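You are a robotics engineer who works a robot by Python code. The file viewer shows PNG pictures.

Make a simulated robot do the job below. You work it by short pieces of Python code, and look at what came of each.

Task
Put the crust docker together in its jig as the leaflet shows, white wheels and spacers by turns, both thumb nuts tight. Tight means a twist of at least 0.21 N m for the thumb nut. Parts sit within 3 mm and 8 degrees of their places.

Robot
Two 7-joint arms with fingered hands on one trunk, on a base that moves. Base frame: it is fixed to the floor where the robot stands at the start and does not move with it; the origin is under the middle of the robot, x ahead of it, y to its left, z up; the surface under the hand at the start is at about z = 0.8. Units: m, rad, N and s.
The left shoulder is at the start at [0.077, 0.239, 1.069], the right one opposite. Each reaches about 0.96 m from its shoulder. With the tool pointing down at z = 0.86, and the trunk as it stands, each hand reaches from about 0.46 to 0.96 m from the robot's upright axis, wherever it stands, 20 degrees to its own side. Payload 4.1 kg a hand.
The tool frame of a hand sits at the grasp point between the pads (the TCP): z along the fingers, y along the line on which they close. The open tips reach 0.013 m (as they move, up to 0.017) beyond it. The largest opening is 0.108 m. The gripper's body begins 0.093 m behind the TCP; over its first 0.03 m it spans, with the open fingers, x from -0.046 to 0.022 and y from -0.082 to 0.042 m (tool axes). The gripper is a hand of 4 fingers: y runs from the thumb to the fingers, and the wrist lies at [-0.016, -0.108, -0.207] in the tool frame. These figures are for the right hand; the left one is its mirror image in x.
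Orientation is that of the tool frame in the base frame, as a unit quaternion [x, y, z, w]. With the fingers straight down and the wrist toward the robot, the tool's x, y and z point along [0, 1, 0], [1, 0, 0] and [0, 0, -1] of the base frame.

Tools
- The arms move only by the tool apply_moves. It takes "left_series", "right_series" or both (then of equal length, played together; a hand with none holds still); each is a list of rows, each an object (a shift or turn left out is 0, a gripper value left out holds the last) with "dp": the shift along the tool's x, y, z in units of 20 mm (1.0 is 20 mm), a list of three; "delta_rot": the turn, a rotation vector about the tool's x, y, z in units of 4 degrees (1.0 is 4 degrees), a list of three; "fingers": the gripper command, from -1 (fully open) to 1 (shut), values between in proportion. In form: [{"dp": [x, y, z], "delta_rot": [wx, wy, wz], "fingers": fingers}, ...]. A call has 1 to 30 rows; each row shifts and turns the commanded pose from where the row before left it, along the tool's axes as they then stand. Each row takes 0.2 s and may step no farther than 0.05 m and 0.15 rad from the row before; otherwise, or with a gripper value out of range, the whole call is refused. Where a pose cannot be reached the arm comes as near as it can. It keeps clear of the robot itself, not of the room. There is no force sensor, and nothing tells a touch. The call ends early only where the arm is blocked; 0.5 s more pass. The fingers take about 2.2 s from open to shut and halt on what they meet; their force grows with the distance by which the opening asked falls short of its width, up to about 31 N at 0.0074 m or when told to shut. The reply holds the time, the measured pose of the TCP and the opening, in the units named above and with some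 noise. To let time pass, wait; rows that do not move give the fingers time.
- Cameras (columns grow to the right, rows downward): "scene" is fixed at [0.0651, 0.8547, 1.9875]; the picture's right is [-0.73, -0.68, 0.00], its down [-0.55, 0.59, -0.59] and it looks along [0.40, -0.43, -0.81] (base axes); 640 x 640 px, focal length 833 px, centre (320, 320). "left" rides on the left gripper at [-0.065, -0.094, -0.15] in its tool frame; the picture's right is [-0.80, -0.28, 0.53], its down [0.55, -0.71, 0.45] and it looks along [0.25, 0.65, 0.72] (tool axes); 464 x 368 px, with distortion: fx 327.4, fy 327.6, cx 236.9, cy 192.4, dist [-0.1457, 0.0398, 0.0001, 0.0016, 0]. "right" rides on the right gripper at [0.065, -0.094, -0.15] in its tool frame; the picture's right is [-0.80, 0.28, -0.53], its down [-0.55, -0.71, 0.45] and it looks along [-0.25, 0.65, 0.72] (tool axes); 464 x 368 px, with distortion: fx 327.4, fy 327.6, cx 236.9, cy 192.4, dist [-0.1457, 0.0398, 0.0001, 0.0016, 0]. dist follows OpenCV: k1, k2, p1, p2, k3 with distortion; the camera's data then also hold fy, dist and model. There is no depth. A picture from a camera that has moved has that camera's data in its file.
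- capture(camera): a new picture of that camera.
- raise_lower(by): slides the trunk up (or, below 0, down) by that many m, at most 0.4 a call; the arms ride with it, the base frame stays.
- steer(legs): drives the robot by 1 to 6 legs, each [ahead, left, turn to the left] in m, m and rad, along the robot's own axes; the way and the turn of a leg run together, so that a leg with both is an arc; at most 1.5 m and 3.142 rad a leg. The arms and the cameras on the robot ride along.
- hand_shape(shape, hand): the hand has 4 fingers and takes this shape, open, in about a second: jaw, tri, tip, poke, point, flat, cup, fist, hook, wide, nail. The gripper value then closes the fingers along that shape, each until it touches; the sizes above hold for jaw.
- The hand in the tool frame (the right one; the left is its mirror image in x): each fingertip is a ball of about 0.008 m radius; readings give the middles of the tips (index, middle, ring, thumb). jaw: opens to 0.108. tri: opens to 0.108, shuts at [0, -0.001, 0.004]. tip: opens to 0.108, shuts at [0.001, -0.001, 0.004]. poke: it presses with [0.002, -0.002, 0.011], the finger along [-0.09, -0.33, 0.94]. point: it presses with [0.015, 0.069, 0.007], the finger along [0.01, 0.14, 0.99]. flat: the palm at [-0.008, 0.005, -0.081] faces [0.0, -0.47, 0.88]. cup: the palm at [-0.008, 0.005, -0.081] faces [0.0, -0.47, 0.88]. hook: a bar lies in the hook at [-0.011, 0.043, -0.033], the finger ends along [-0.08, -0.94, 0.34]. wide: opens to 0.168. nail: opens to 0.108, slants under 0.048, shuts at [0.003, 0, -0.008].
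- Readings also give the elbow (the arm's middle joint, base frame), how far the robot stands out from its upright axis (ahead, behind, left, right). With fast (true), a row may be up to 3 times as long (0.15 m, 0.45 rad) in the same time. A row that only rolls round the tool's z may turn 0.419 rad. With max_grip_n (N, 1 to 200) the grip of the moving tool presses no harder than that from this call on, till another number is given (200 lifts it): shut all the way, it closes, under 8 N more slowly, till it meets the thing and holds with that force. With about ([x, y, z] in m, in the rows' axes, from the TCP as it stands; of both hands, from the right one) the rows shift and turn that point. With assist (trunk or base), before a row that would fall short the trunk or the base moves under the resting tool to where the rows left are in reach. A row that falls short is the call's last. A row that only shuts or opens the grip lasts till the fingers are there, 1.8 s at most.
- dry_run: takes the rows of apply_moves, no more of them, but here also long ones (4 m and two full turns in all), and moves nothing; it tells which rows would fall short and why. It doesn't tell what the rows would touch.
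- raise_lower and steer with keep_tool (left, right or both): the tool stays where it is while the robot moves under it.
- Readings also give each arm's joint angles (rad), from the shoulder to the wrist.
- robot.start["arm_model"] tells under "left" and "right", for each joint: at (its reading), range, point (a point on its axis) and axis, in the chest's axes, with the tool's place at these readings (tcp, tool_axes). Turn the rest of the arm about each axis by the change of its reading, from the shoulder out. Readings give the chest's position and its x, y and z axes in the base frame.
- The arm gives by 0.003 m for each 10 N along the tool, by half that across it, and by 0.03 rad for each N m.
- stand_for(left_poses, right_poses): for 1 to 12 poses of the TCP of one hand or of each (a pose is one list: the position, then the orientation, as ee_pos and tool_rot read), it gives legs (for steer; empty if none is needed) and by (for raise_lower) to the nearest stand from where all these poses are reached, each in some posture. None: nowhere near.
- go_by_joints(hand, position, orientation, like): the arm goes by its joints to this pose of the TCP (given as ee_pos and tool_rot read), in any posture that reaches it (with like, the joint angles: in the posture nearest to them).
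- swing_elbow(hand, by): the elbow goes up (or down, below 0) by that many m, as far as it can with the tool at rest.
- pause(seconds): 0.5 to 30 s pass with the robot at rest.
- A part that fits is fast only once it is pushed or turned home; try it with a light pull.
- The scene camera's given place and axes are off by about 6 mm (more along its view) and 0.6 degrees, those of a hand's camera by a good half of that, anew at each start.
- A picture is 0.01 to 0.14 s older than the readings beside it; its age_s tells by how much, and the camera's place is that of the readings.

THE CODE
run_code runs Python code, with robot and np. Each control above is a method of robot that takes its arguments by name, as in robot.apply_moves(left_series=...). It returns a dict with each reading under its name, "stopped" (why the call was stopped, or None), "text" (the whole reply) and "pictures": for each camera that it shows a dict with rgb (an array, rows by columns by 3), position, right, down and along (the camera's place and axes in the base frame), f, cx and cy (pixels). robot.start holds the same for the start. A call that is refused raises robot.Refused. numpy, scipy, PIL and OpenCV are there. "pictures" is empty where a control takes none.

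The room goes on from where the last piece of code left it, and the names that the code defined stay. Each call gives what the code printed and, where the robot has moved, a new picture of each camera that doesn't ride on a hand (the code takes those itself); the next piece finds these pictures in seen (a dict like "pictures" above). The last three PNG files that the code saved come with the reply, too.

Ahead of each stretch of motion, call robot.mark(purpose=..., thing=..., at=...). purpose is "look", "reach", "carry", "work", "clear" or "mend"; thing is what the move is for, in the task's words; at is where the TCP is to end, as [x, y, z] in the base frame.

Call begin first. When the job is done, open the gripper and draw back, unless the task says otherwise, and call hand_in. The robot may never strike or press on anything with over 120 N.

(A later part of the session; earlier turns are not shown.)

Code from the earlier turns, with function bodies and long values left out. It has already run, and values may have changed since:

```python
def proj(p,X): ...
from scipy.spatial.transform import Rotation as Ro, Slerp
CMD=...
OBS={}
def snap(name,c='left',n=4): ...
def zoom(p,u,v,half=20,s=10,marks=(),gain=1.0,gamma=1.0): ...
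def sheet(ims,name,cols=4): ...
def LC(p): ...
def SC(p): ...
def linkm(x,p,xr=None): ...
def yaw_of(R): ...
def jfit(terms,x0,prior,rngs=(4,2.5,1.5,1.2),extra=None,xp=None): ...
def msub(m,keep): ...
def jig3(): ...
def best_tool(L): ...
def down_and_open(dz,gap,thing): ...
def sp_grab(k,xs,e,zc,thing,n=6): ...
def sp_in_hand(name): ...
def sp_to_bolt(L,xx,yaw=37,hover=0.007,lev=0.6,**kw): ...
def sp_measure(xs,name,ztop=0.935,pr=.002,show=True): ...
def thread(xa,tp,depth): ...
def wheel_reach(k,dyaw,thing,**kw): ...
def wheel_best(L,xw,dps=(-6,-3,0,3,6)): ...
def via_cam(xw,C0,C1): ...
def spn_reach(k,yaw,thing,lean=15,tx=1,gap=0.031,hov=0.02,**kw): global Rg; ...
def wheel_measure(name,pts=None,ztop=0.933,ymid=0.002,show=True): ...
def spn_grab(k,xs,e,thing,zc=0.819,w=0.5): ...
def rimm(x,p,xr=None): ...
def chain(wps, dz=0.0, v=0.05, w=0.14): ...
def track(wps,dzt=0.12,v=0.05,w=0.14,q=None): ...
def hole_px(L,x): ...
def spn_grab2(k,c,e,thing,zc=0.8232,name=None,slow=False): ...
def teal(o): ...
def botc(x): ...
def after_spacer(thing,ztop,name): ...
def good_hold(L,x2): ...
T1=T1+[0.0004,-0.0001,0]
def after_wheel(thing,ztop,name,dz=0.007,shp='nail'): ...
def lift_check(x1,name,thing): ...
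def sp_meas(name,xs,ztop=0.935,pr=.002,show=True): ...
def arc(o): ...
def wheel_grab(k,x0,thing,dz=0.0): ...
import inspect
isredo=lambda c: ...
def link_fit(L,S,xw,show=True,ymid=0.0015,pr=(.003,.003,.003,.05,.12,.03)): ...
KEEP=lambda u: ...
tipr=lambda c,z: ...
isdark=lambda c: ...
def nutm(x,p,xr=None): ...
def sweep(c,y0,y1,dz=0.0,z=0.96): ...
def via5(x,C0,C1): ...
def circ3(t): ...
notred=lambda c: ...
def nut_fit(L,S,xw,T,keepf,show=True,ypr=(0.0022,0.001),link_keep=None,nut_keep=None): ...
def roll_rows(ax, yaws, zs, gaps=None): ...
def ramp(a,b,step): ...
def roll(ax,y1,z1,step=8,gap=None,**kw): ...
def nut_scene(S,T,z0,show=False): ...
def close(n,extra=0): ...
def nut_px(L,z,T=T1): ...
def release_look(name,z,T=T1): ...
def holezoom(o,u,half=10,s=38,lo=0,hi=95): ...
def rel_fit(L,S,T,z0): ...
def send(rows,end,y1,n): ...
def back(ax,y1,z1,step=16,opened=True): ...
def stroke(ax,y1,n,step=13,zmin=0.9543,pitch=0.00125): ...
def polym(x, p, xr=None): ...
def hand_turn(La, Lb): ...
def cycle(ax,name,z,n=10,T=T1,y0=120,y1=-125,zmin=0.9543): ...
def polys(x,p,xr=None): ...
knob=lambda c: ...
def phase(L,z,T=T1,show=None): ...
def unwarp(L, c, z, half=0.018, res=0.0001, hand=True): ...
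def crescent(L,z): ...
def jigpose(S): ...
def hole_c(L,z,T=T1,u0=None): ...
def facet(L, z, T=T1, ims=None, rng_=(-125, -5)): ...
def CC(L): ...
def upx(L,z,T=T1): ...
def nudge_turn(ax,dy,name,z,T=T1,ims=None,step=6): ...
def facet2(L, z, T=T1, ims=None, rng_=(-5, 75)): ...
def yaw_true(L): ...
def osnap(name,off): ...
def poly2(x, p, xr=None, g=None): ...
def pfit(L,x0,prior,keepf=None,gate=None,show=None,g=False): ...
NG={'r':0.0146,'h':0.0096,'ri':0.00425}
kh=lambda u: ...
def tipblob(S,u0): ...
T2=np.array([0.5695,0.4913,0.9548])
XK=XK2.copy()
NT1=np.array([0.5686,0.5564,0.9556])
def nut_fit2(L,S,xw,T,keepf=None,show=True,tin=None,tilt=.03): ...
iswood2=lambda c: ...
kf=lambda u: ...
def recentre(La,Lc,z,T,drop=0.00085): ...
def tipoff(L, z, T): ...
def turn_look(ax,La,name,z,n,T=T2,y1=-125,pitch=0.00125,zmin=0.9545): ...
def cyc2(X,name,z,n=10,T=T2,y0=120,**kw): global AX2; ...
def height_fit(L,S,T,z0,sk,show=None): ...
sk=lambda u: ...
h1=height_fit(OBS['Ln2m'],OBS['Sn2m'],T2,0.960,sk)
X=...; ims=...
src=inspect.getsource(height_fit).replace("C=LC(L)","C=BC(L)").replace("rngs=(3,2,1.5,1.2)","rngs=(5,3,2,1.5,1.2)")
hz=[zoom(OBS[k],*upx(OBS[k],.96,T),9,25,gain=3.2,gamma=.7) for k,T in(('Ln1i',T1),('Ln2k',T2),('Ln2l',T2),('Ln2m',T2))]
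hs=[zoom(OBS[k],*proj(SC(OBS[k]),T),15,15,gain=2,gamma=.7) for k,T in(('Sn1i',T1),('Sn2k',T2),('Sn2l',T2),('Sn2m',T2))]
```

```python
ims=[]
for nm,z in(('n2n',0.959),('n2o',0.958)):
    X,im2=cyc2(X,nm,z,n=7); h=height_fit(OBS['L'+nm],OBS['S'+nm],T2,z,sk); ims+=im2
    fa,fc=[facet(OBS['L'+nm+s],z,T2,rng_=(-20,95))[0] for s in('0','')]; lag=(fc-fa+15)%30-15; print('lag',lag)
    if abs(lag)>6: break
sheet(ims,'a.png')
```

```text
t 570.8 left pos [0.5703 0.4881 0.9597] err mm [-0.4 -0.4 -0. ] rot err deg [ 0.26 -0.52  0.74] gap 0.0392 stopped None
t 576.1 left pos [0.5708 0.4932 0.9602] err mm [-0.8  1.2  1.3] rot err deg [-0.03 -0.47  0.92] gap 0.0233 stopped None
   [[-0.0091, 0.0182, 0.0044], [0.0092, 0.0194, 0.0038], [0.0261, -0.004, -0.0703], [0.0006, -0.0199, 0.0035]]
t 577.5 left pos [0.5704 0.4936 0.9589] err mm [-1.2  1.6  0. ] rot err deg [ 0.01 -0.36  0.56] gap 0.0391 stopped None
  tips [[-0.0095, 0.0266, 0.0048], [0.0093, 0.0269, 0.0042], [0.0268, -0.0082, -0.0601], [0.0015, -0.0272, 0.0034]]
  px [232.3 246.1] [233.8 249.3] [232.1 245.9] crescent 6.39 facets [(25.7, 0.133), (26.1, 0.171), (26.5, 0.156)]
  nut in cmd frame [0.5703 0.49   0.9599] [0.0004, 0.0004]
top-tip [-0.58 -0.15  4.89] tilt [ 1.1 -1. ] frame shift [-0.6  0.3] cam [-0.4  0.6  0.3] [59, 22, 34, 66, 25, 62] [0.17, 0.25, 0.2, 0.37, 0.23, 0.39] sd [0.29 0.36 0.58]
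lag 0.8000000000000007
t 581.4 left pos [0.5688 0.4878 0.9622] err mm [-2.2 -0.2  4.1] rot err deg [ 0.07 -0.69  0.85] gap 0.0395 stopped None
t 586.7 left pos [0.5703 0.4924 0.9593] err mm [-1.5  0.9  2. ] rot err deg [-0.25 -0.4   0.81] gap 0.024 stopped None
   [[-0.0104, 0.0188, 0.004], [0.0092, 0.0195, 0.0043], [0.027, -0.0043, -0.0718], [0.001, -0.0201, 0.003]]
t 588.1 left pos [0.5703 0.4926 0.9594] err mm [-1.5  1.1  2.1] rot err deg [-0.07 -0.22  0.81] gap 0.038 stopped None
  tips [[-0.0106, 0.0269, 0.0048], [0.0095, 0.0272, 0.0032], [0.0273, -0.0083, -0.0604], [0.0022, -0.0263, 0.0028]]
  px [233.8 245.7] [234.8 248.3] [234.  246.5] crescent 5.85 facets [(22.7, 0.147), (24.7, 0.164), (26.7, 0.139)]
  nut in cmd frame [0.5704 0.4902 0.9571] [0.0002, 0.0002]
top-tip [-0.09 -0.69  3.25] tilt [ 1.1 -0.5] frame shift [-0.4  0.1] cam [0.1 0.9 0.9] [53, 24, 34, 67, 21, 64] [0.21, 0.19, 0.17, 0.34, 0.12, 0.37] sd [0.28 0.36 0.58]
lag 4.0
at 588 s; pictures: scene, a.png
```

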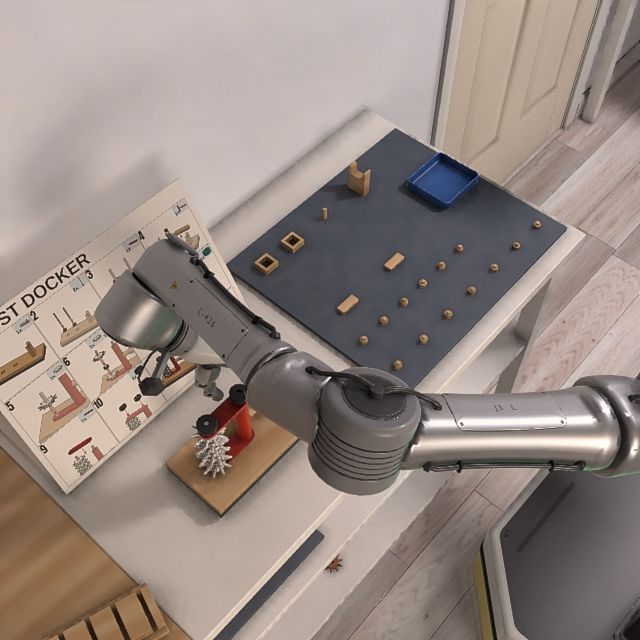

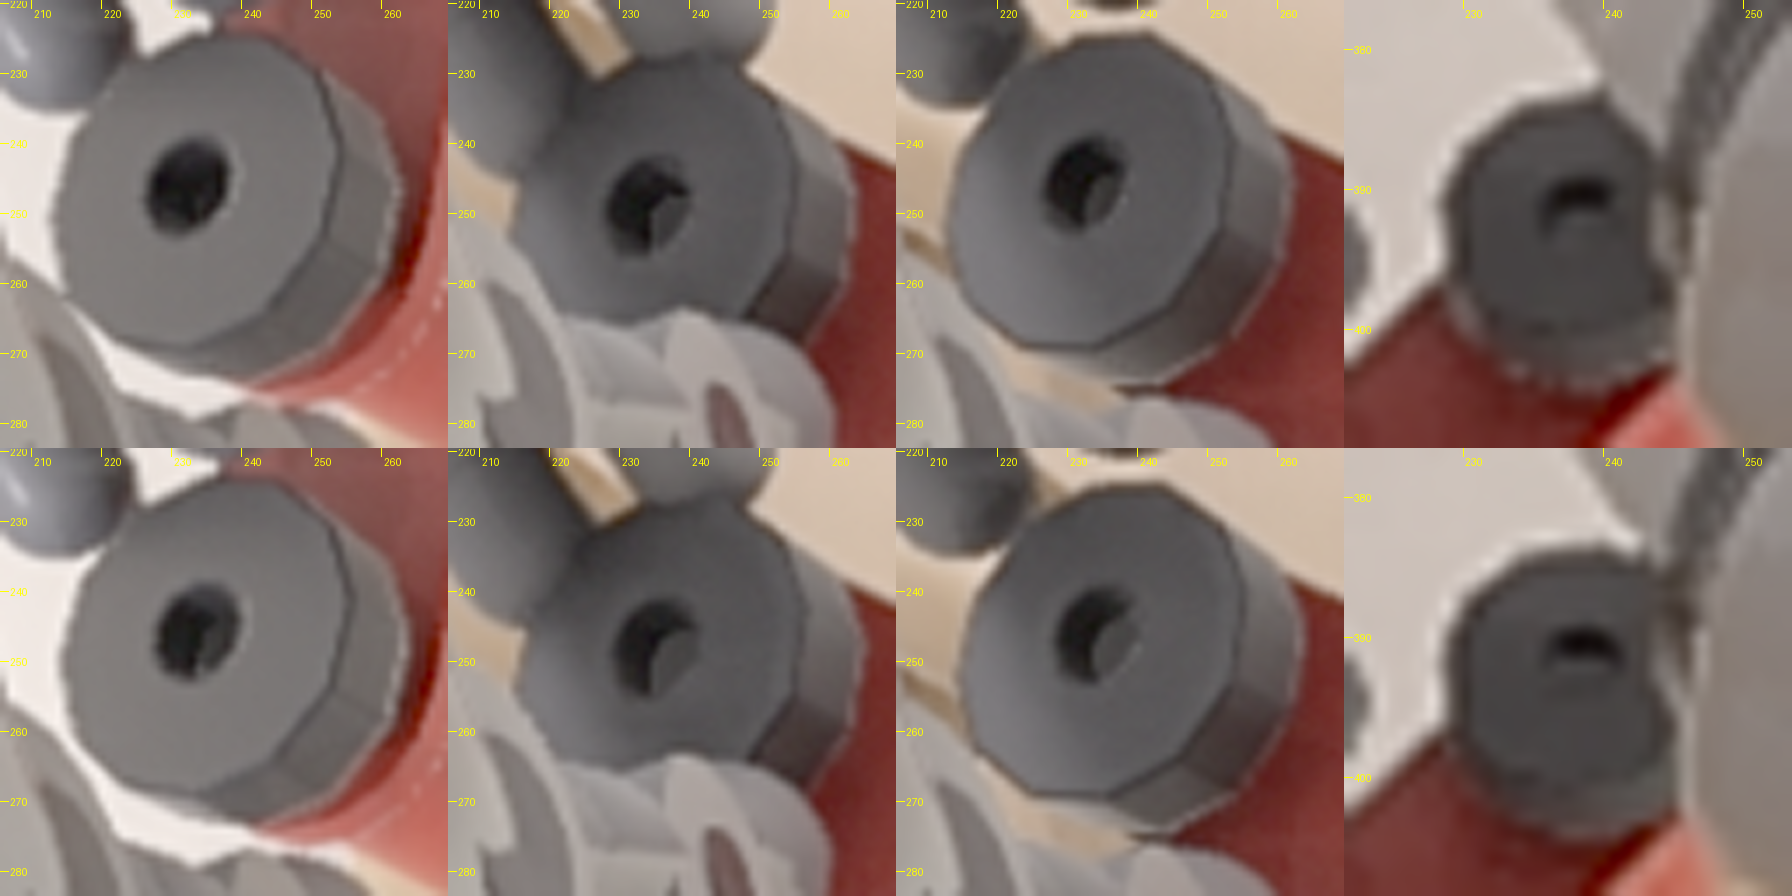

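```python
src=inspect.getsource(cyc2).replace("max(0.9545,X[2]-0.0018)","max(ZMIN,X[2]-0.0018)").replace("T,**kw)\n","T,zmin=ZMIN,**kw)\n"); exec(src); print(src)
ims=[]; ZMIN=0.9528
for nm,z in(('n2p',0.957),):
    X,im2=cyc2(X,nm,z,n=7); h=height_fit(OBS['L'+nm],OBS['S'+nm],T2,z,sk); ims+=im2
    fa,fc=[facet(OBS['L'+nm+s],z,T2,rng_=(-20,95))[0] for s in('0','')]; lag=(fc-fa+15)%30-15; print('lag',lag)
sheet(ims,'a.png')
```

```text
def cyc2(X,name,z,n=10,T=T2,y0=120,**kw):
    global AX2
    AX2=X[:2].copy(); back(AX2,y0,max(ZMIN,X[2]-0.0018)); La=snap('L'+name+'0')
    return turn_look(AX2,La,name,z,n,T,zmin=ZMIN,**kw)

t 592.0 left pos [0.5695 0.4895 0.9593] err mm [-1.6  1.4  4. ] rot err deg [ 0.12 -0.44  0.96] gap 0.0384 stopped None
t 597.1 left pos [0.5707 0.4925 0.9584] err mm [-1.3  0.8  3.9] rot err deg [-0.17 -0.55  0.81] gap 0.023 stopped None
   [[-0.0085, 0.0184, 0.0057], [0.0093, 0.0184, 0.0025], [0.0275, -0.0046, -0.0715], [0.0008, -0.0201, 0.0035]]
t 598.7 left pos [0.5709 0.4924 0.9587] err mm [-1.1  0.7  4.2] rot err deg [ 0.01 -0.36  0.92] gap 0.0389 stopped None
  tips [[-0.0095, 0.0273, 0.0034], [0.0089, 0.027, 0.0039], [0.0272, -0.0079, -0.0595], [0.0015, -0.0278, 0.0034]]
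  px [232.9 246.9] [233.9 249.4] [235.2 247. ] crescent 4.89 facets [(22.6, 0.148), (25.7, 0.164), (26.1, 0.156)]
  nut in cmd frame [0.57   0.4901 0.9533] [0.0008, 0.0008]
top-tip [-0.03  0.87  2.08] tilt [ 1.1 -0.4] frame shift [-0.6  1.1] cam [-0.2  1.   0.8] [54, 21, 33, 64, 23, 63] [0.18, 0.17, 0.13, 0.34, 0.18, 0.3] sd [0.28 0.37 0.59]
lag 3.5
at 599 s; pictures: scene, a.png
```

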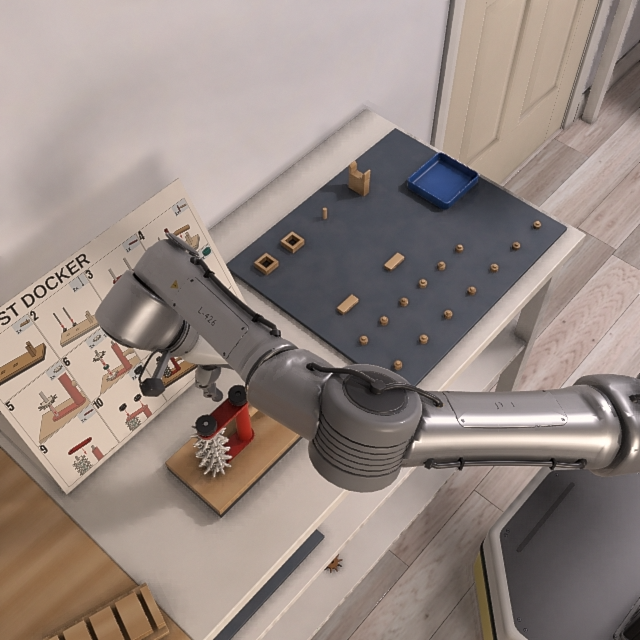

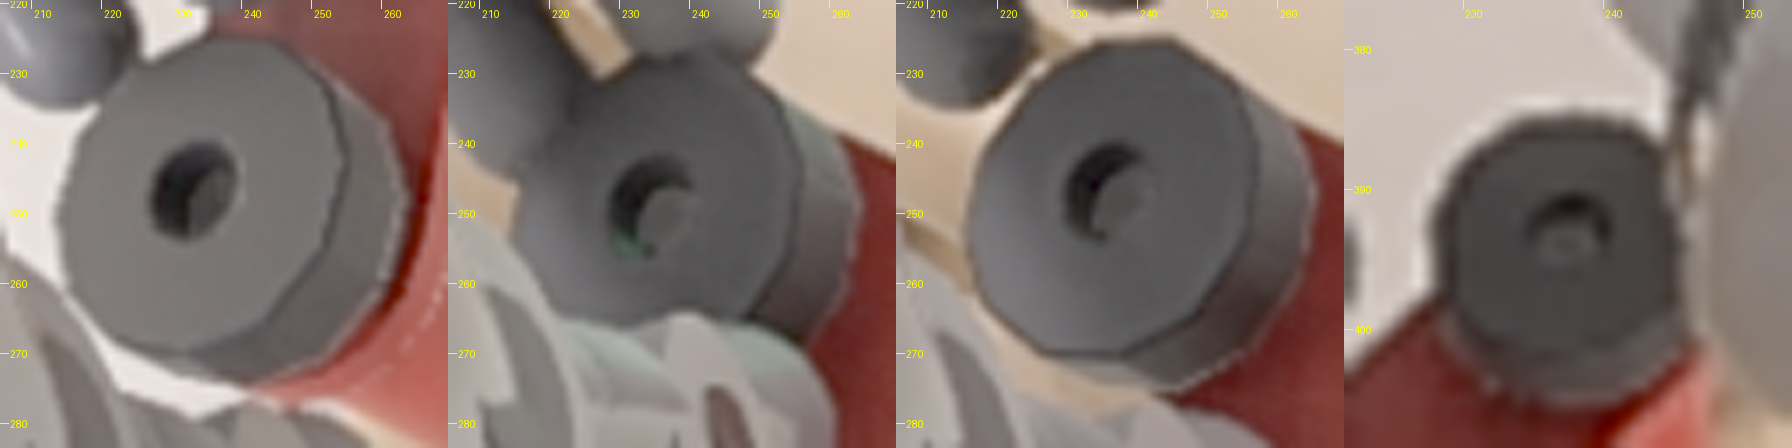

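```python
dsync=np.array([-0.0012,0.0009,0.0040]); CMD['left'][0]=CMD['left'][0]+dsync; X=X+dsync; print(X)
ZMIN=0.9545; ims=[]
X[2]-=0.0005
for nm,z in(('n2q',0.9565),):
    X,im2=cyc2(X,nm,z,n=7); h=height_fit(OBS['L'+nm],OBS['S'+nm],T2,z,sk); ims+=im2
    fa,fc=[facet(OBS['L'+nm+s],z,T2,rng_=(-20,95))[0] for s in('0','')]; lag=(fc-fa+15)%30-15; print('lag',lag)
sheet(ims,'a.png')
```

```text
[0.5688 0.491  0.9573]
t 602.6 left pos [0.5697 0.4885 0.955 ] err mm [ 0.2 -0.5 -0. ] rot err deg [ 0.2  -0.3   0.49] gap 0.0393 stopped None
t 607.9 left pos [0.5701 0.4925 0.9574] err mm [-0.2  0.   2.9] rot err deg [ 0.04 -0.25  0.56] gap 0.0225 stopped None
   [[-0.0096, 0.0229, 0.0044], [0.0091, 0.0177, 0.003], [0.027, -0.0051, -0.0691], [0.0001, -0.0184, 0.0027]]
t 609.3 left pos [0.5705 0.4926 0.9563] err mm [0.2 0.1 1.8] rot err deg [ 0.11 -0.03  0.81] gap 0.0389 stopped None
  tips [[-0.01, 0.0269, 0.0052], [0.0086, 0.0275, 0.004], [0.0263, -0.0078, -0.0607], [0.0021, -0.0265, 0.0028]]
  px [231.2 240.7] [235.1 247.9] [232.3 244.9] crescent 4.56 facets [(24.4, 0.146), (19.4, 0.233), (5.7, 0.117)]
  nut in cmd frame [0.569  0.4927 0.958 ] [0.0001, 0.0001]
top-tip [-0.31  0.92  1.74] tilt [-4.2  0. ] frame shift [-0.7  0.5] cam [ 0.3  0.4 -0.5] [59, 22, 34, 66, 27, 62] [0.34, 0.25, 0.15, 0.53, 0.14, 0.32] sd [0.26 0.33 0.58]
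lag 11.3
at 609 s; pictures: scene, a.png
```

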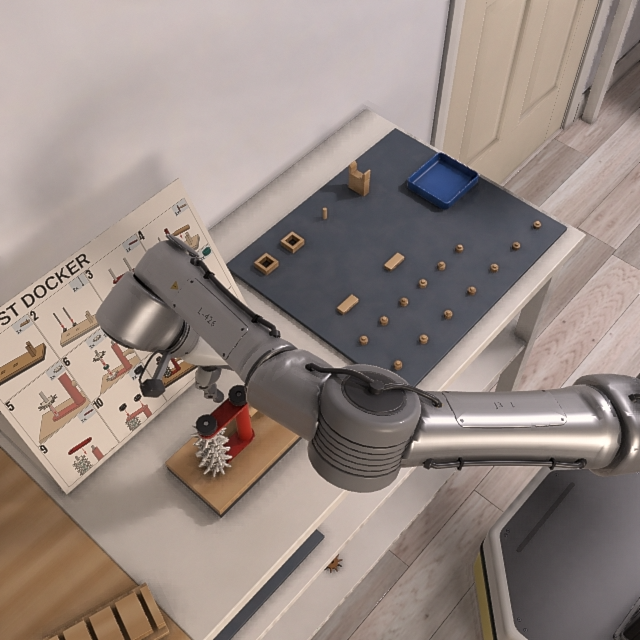

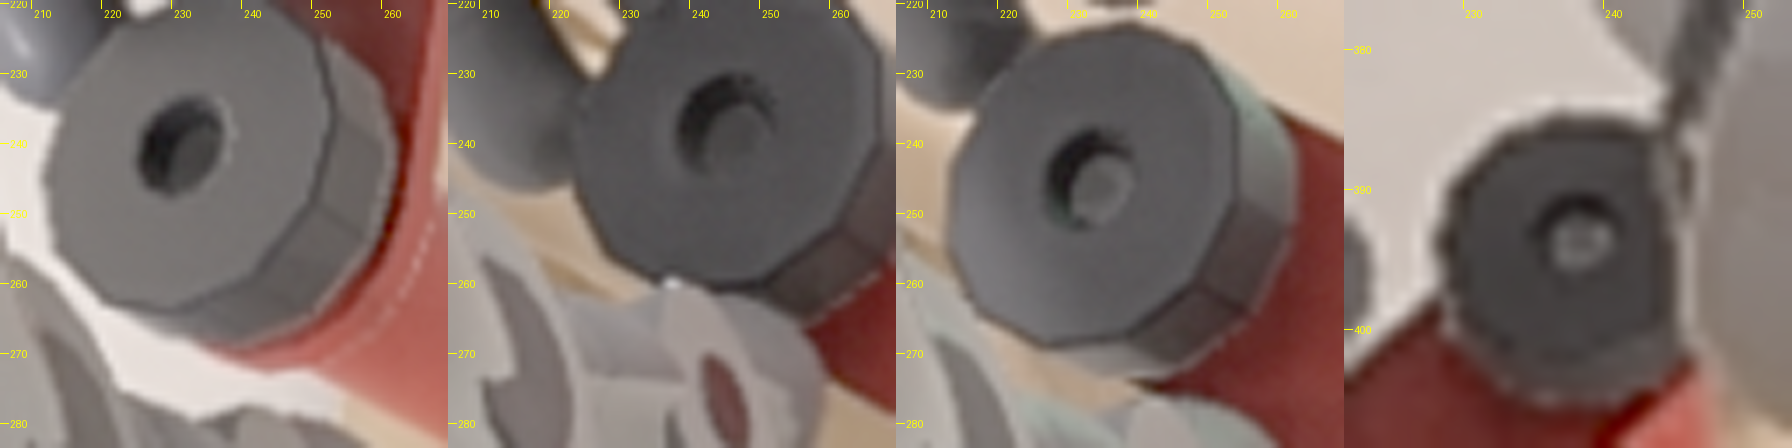

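```python
A,B=OBS['Sn2l'],OBS['Sn2q']
df={'rgb':np.clip(128+3*(B['rgb'].astype(float)-A['rgb'].astype(float)),0,255).astype(np.uint8)}
sheet([zoom(o,222,440,60,5,gamma=.8) for o in(A,B,df)],'a.png')
sheet([zoom(OBS[k],290,250,115,4,gamma=.8) for k in('Ln2q1','Ln2q')],'b.png')
xx,k,rms=hand_turn(OBS['Ln2q1'],OBS['Ln2q']); print('spring-back deg',np.degrees(xx[:3]).round(2),'mm',(xx[3:]*1e3).round(1),k,round(rms,2))
```

```text
spring-back deg [-1.44  0.21  1.61] mm [ -7.5   6.2 -10.5] 142 2.12
at 609 s; pictures: a.png, b.png
```

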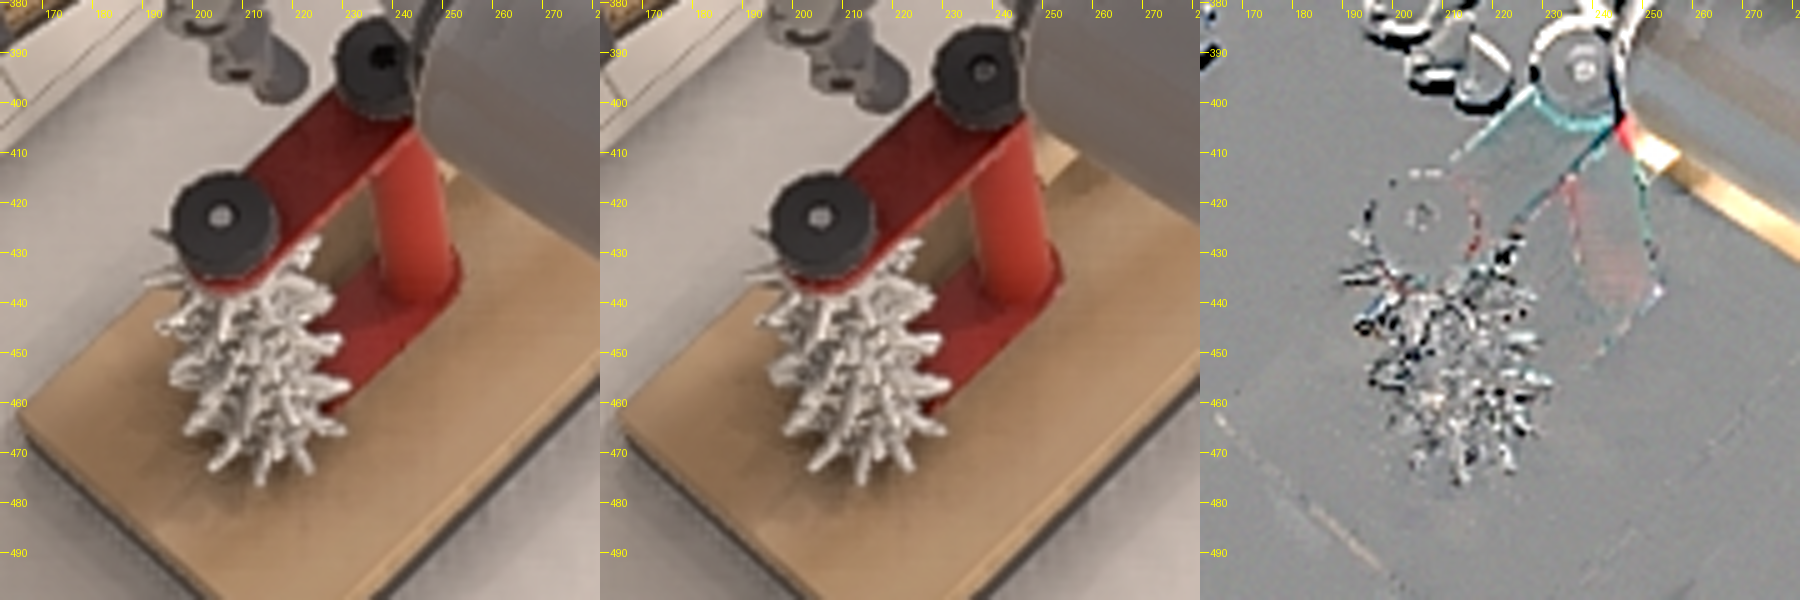

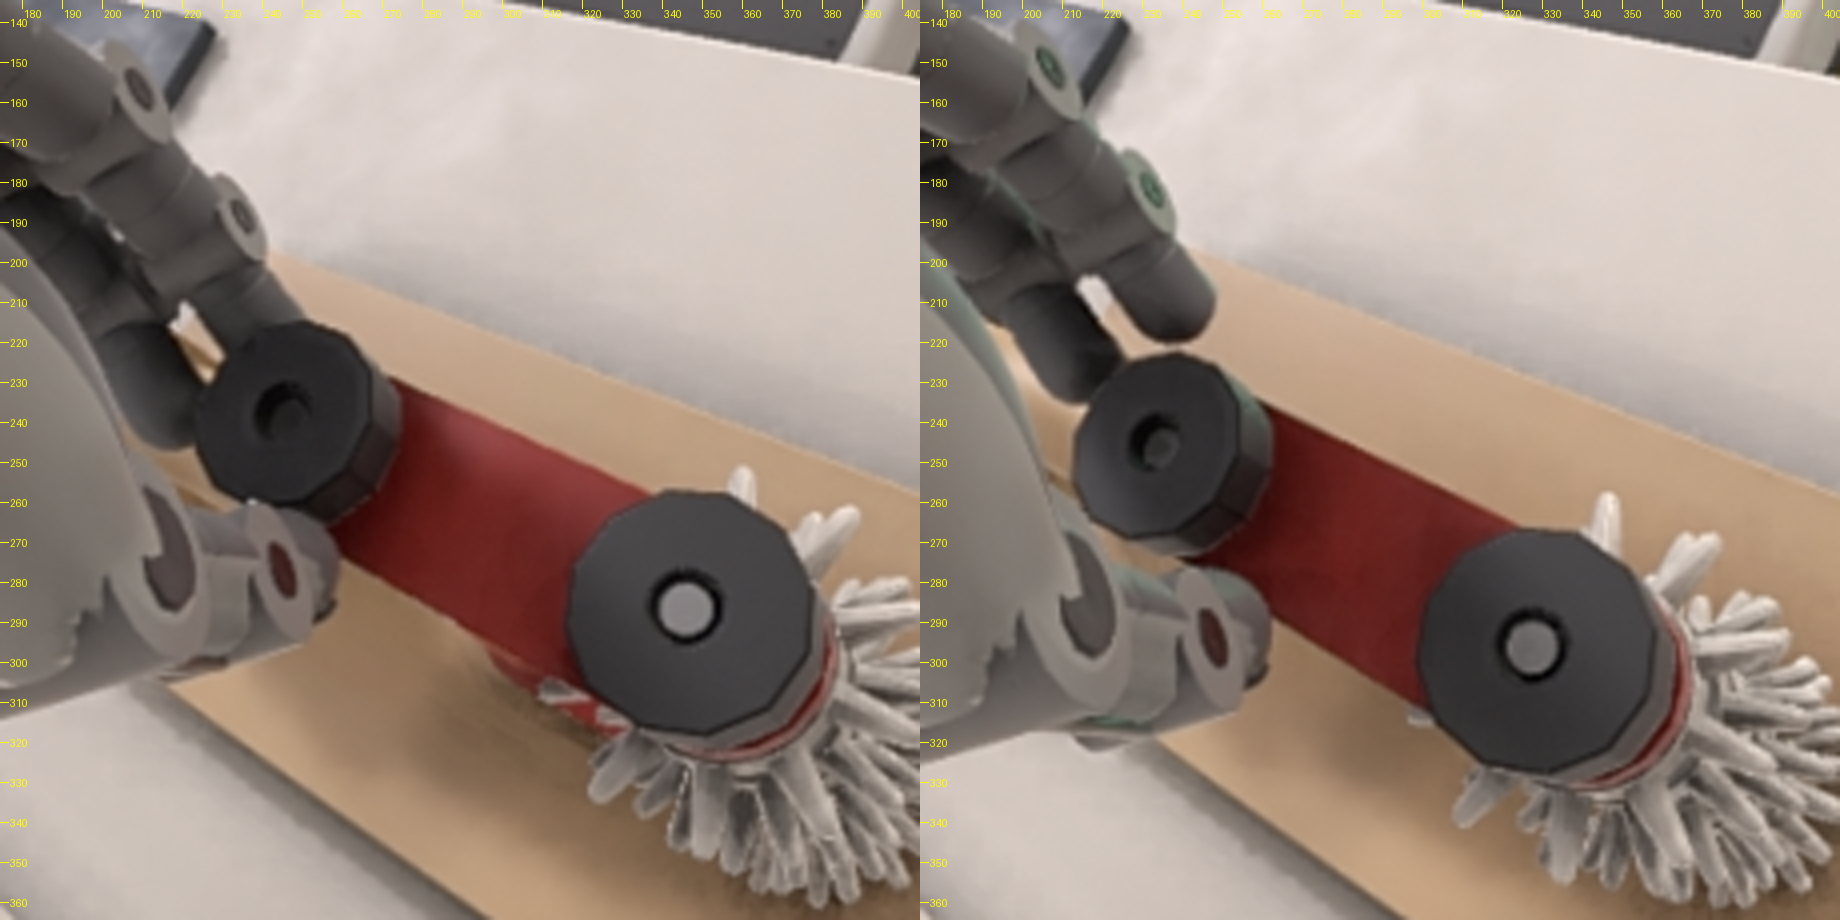

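```python
AX2=np.array([0.5689,0.4915]); Z2=0.958
back(AX2,-55,0.9547,step=15)
L0=snap('Ln2u0'); ims=[]; u=upx(L0,Z2,T2); print('open',u.round(1),facet(L0,Z2,T2,rng_=(-20,95)),facet2(L0,Z2,T2,ims=ims))
if np.hypot(u[0]-232.8,u[1]-245.8)<3.2:
    close(18); L1=snap('Ln2u1'); print('shut',upx(L1,Z2,T2).round(1),facet(L1,Z2,T2,rng_=(-20,95)),facet2(L1,Z2,T2,ims=ims))
    L2=nudge_turn(AX2,-15,'n2u2',Z2,T=T2,ims=ims)
sheet(ims,'a.png')
```

```text
t 610.9 left pos [0.5687 0.494  0.9554] err mm [0.7 0.6 0.7] rot err deg [ 0.1  -0.33  0.89] gap 0.0391 stopped None
open [231.6 245.7] (24.1, 0.0, 0.223) (10.6, 16.5, 0.191)
t 612.2 left pos [0.5688 0.4936 0.9553] err mm [0.8 0.2 0.6] rot err deg [ 0.14 -0.44  0.64] gap 0.02 stopped None
   [[-0.0099, 0.0188, 0.0047], [0.0096, 0.0179, 0.0044], [0.0273, -0.0068, -0.0654], [0.0012, -0.0191, 0.0026]]
shut [231.8 247.4] (23.3, 29.0, 0.244) (10.8, 16.5, 0.194)
t 613.5 left pos [0.5689 0.4938 0.955 ] err mm [0.3 0.2 0.3] rot err deg [ 0.13 -0.09  0.98] gap 0.0201 stopped None
   [[-0.0099, 0.0188, 0.0047], [0.01, 0.0171, 0.0036], [0.0279, -0.0036, -0.0708], [0.0005, -0.0192, 0.0031]]
  yaw -70 [231.6 246.3] (1.5, 22.5, 0.249) (4.0, 25.0, 0.197)
  jig corner shift px [-0.1   0.05]
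at 614 s; pictures: scene, a.png
```

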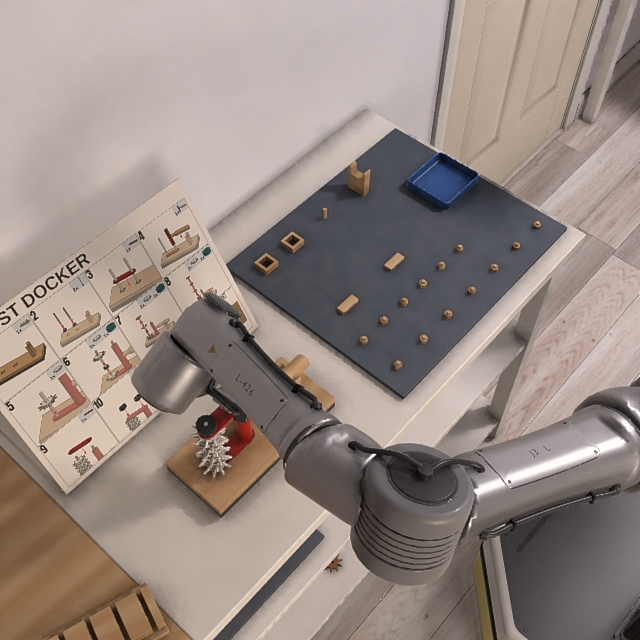

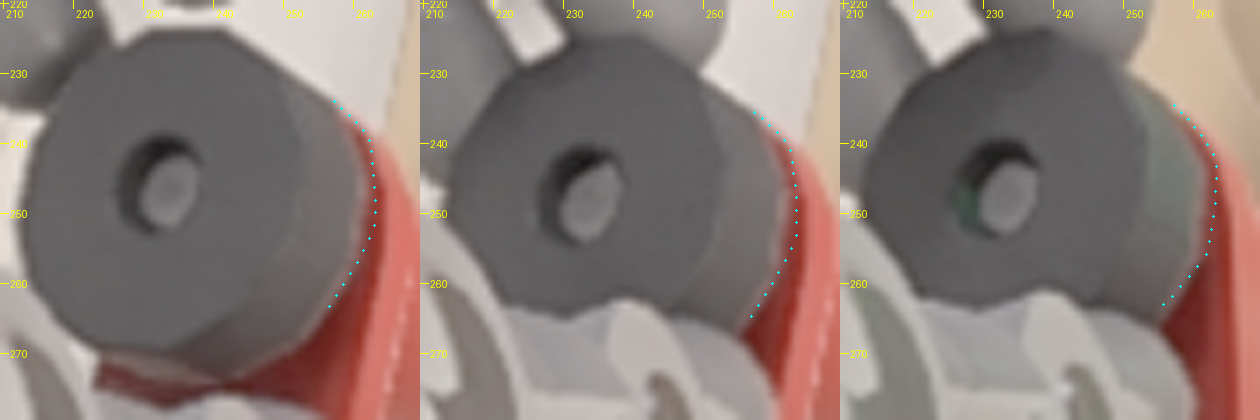

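```python
import inspect
robot.mark(purpose='work',thing='thumb nut 2',at=[0.5683,0.4936,0.955])
L3=nudge_turn(AX2,-15,'n2u3',Z2,T=T2,ims=ims)
print(len(ims))
from PIL import Image
Image.fromarray(L3['rgb'].astype(np.uint8)).resize((928,736),Image.LANCZOS).save('L3.png')
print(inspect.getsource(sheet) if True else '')
```

```text
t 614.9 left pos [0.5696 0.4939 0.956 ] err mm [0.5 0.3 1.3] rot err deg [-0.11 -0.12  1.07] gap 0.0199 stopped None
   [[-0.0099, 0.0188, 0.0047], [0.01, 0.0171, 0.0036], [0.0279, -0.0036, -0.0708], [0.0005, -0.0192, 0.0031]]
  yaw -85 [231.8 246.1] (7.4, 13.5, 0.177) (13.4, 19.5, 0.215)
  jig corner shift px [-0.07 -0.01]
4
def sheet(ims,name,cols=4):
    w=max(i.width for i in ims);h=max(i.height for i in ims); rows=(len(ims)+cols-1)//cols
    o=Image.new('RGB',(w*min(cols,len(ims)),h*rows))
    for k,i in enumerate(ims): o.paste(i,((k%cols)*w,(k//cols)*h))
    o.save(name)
at 615 s; pictures: scene, L3.png
```

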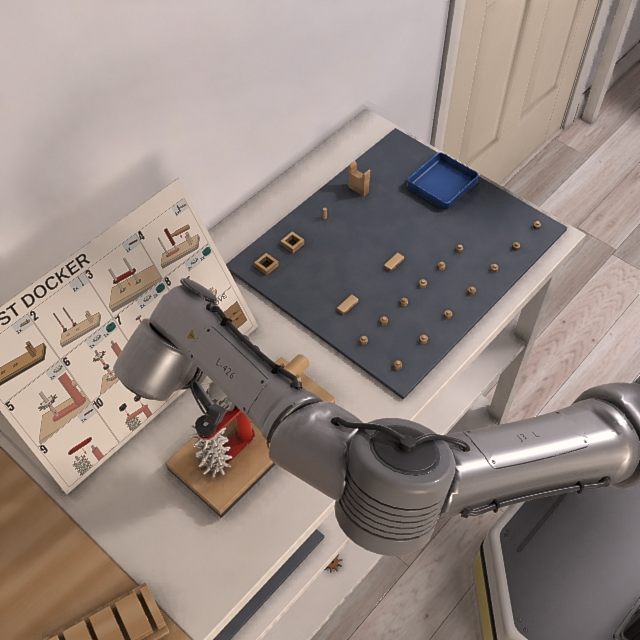

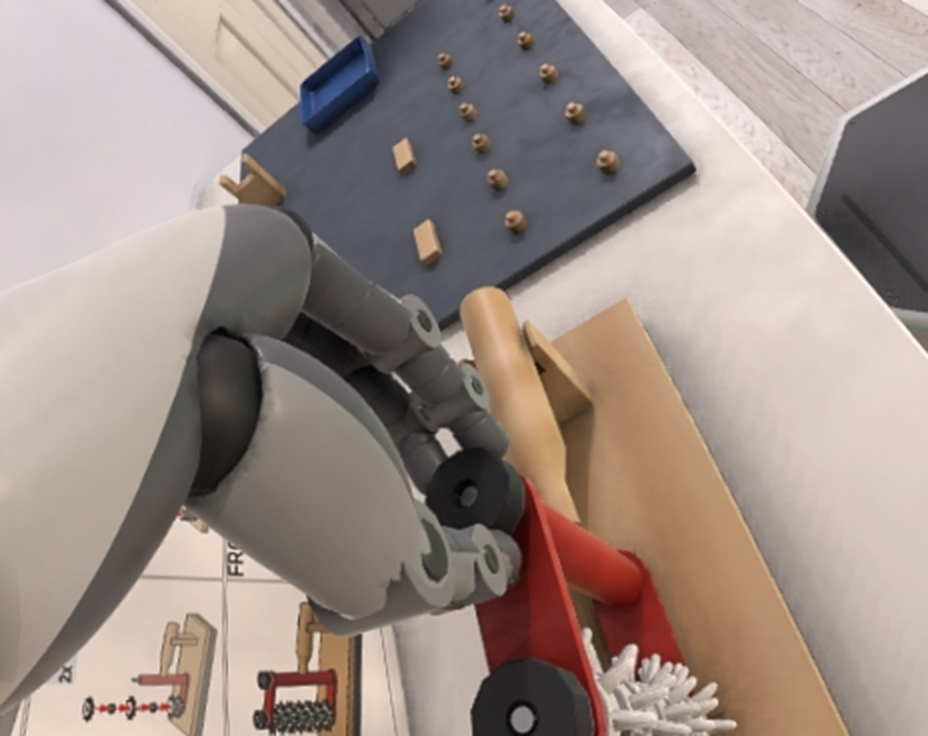

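```python
print([k for k in OBS if 'n2u' in k or 'n1u' in k or 'n1t' in k])
sheet(ims,'ims.png')
a=robot.start['pictures']['scene']['rgb']; b=seen['scene']['rgb']
Image.fromarray(np.hstack([a,b]).astype(np.uint8)).save('cmp.png')
```

```text
['Ln1t0', 'Ln1t1', 'Ln1t', 'Sn1t', 'Ln1u0', 'Ln1u1', 'Ln1u2', 'Sn1u2', 'Ln1u3', 'Sn1u3', 'Ln1u4', 'Sn1u4', 'Ln1u5', 'Sn1u5', 'Ln2u0', 'Ln2u1', 'Ln2u2', 'Sn2u2', 'Ln2u3', 'Sn2u3']
at 615 s; pictures: ims.png, cmp.png
```

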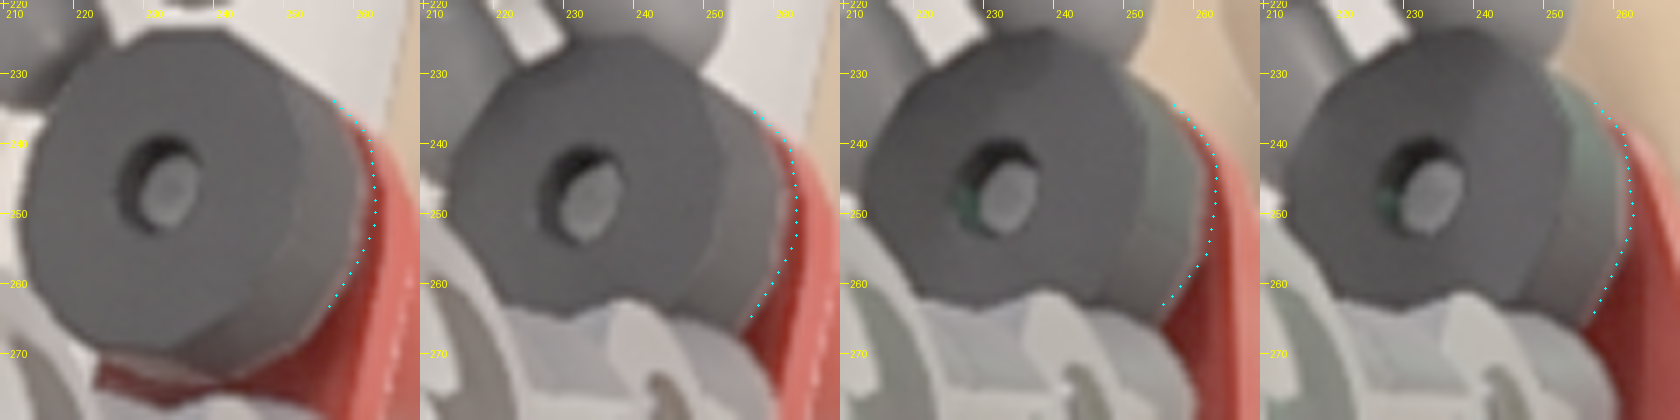

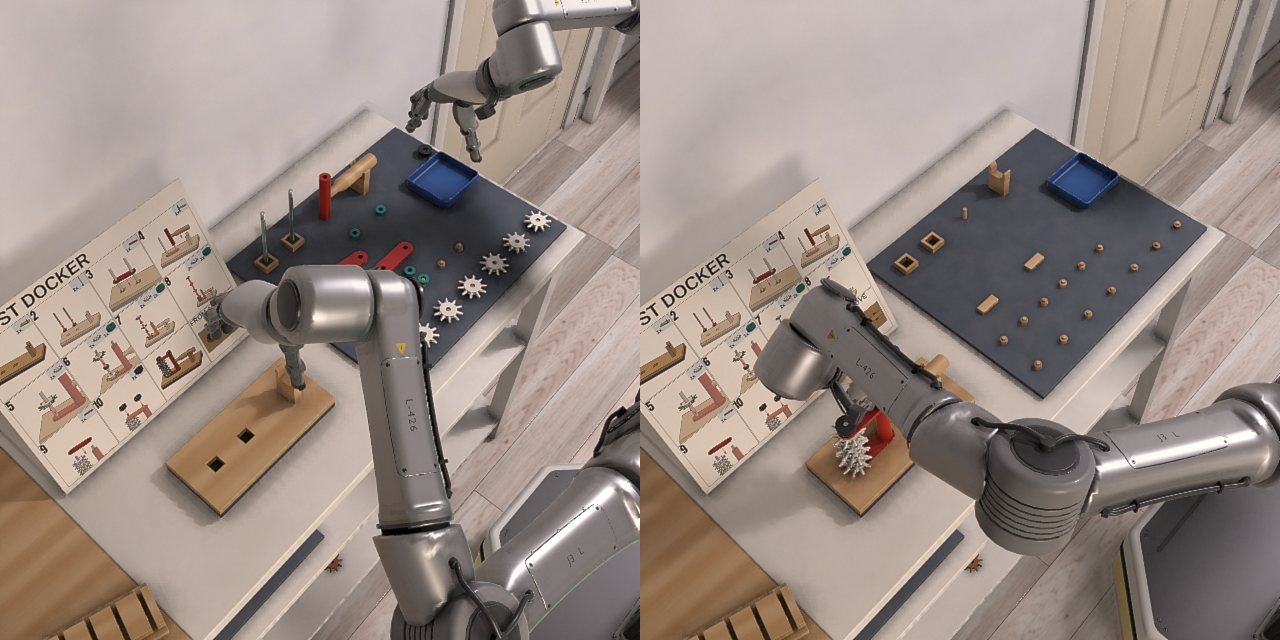

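```python
print(OBS['Ln2u3'].keys())
for k in ['Ln1u0','Ln1u1','Ln1u2','Ln1u3','Ln1u4','Ln1u5']:
    L=OBS[k]; print(k, round(yaw_of(best_tool(L)[1]),2), round(yaw_of(L['cmd'][1]),2), facet(L,0.9555,T1,rng_=(-20,95)), facet2(L,0.9555,T1))
for k in ['Ln2u0','Ln2u1','Ln2u2','Ln2u3']:
    L=OBS[k]; print(k, round(yaw_of(best_tool(L)[1]),2), round(yaw_of(L['cmd'][1]),2), facet(L,Z2,T2,rng_=(-20,95)), facet2(L,Z2,T2))
o=[]
for k in ['Ln2u0','Ln2u1','Ln2u2','Ln2u3']:
    L=OBS[k]; c=hole_c(L,Z2,T2); u=unwarp(L,c,Z2,half=0.021,hand=False); u=255*(np.clip(u,0,255)/255)**0.5
    u=np.clip((u-40)*2.2,0,255)
    o.append(Image.fromarray(u.astype(np.uint8)))
sheet(o,'unw.png')
```

```text
dict_keys(['position', 'right', 'down', 'along', 'f', 'cx', 'cy', 'fy', 'dist', 'model', 'age_s', 'rgb', 'rd', 'cmd', 'cam'])
Ln1u0 -49.53 -50.0 (29.5, 10.0, 0.206) (23.0, 3.5, 0.103)
Ln1u1 -49.74 -50.0 (27.2, 7.5, 0.199) (25.7, 6.0, 0.101)
Ln1u2 -64.25 -65.0 (1.2, 27.0, 0.226) (2.2, 28.0, 0.13)
Ln1u3 -79.01 -80.0 (11.5, 22.5, 0.255) (18.5, 29.5, 0.187)
Ln1u4 -93.97 -95.0 (22.0, 18.0, 0.221) (26.5, 22.5, 0.187)
Ln1u5 -94.6 -95.0 (25.6, 21.0, 0.194) (5.1, 0.5, 0.184)
Ln2u0 -54.06 -55.0 (24.1, 0.0, 0.223) (10.6, 16.5, 0.191)
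Ln2u1 -54.35 -55.0 (23.3, 29.0, 0.244) (10.8, 16.5, 0.194)
Ln2u2 -69.01 -70.0 (1.5, 22.5, 0.249) (4.0, 25.0, 0.197)
Ln2u3 -83.89 -85.0 (7.4, 13.5, 0.177) (13.4, 19.5, 0.215)
at 615 s; pictures: unw.png
```

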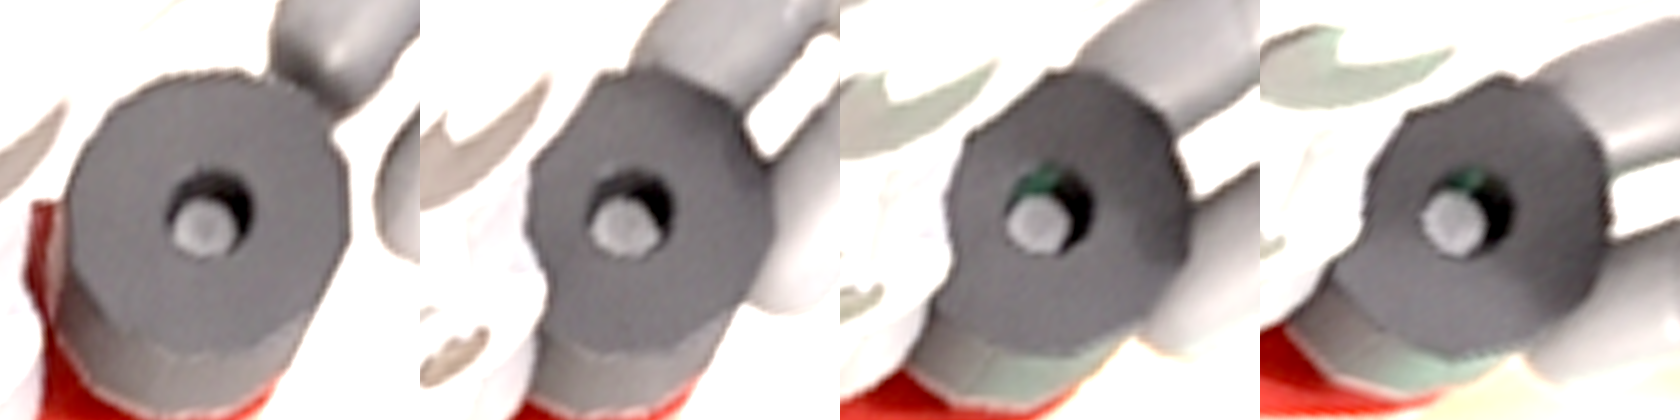

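```python
L4=nudge_turn(AX2,-15,'n2u4',Z2,T=T2,ims=ims)
o=[]
for k in ['Ln2u1','Ln2u2','Ln2u3','Ln2u4']:
    L=OBS[k]; c=hole_c(L,Z2,T2); u=unwarp(L,c,Z2,half=0.021,hand=False); u=255*(np.clip(u,0,255)/255)**0.5
    u=np.clip((u-40)*2.2,0,255)
    o.append(Image.fromarray(u.astype(np.uint8)))
sheet(o,'unw.png')
Image.fromarray(L4['rgb'].astype(np.uint8)).resize((928,736),Image.LANCZOS).save('L4.png')
```

```text
t 616.2 left pos [0.5695 0.4947 0.9549] err mm [-0.2  1.2  0.2] rot err deg [0.   0.   1.05] gap 0.0193 stopped None
   [[-0.0099, 0.0188, 0.0047], [0.0089, 0.0187, 0.0043], [0.0279, -0.0036, -0.0708], [0.0005, -0.0192, 0.0031]]
  yaw -100 [232.5 245.4] (5.9, 27.0, 0.182) (14.9, 6.0, 0.201)
  jig corner shift px [-0.01  0.03]
at 616 s; pictures: scene, unw.png, L4.png
```

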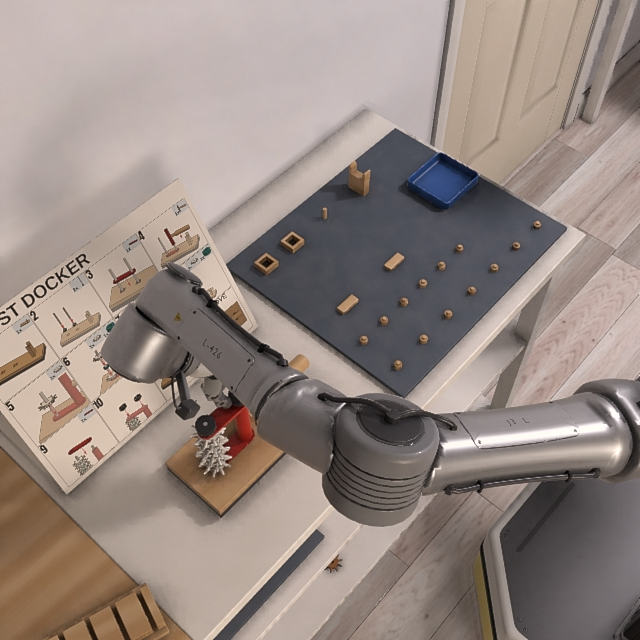

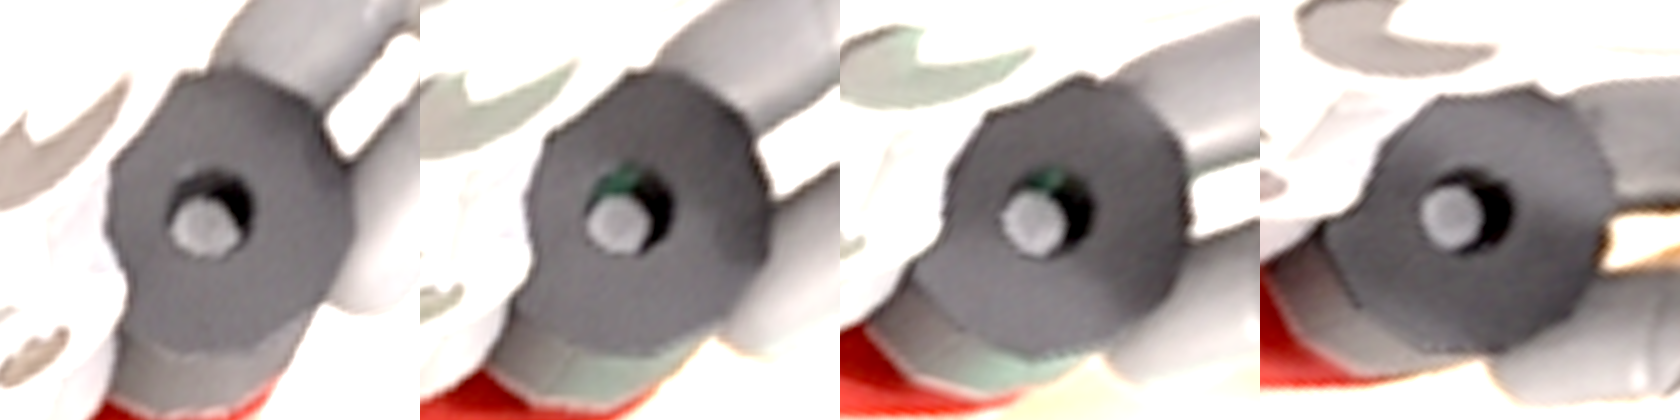

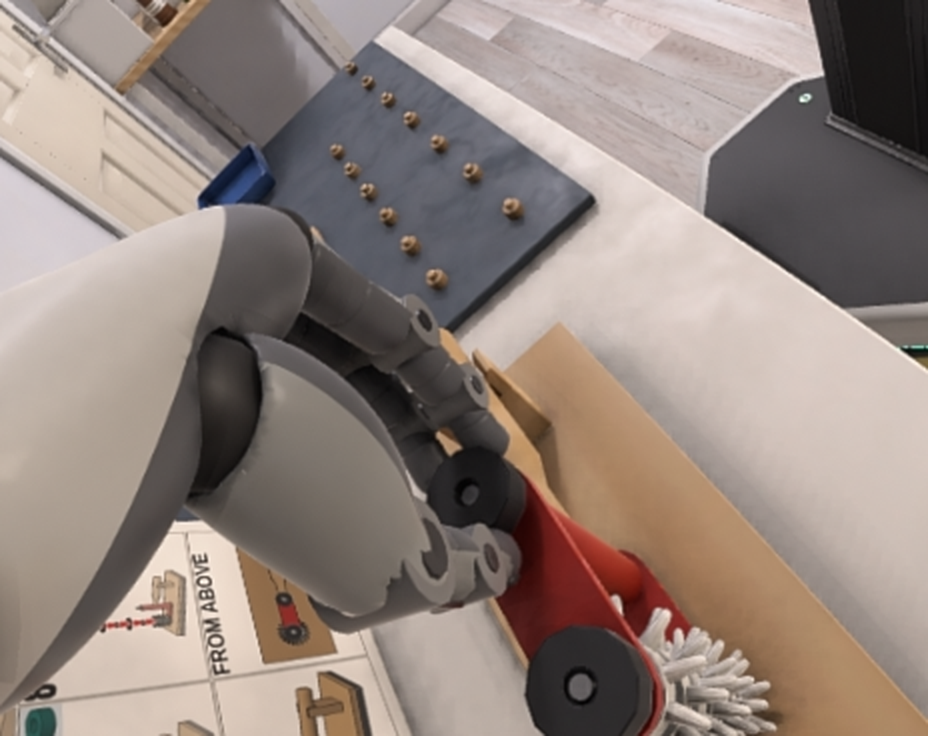

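```python
print(NG)
print([k for k in OBS if 'n2' in k])
sheet([zoom(OBS[k],262,290,78,6,gamma=.6) for k in ('Ln2u3','Ln2u4')],'z.png')
```

```text
{'r': 0.0146, 'h': 0.0096, 'ri': 0.00425}
['Ln2a', 'Sn2a', 'Ln2b', 'Ln2c', 'Ln2d', 'Sn2d', 'Ln2e', 'Sn2e', 'Ln2f', 'Sn2f', 'Ln2g', 'Sn2g', 'Ln2h', 'Sn2h', 'Ln2i', 'Sn2i', 'Ln2j', 'Sn2j', 'Ln2k1', 'Ln2k', 'Sn2k', 'Ln2l0', 'Ln2l1', 'Ln2l', 'Sn2l', 'Ln2m0', 'Ln2m1', 'Ln2m', 'Sn2m', 'Ln2n0', 'Ln2n1', 'Ln2n', 'Sn2n', 'Ln2o0', 'Ln2o1', 'Ln2o', 'Sn2o', 'Ln2p0', 'Ln2p1', 'Ln2p', 'Sn2p', 'Ln2q0', 'Ln2q1', 'Ln2q', 'Sn2q', 'Ln2u0', 'Ln2u1', 'Ln2u2', 'Sn2u2', 'Ln2u3', 'Sn2u3', 'Ln2u4', 'Sn2u4']
at 616 s; pictures: z.png
```

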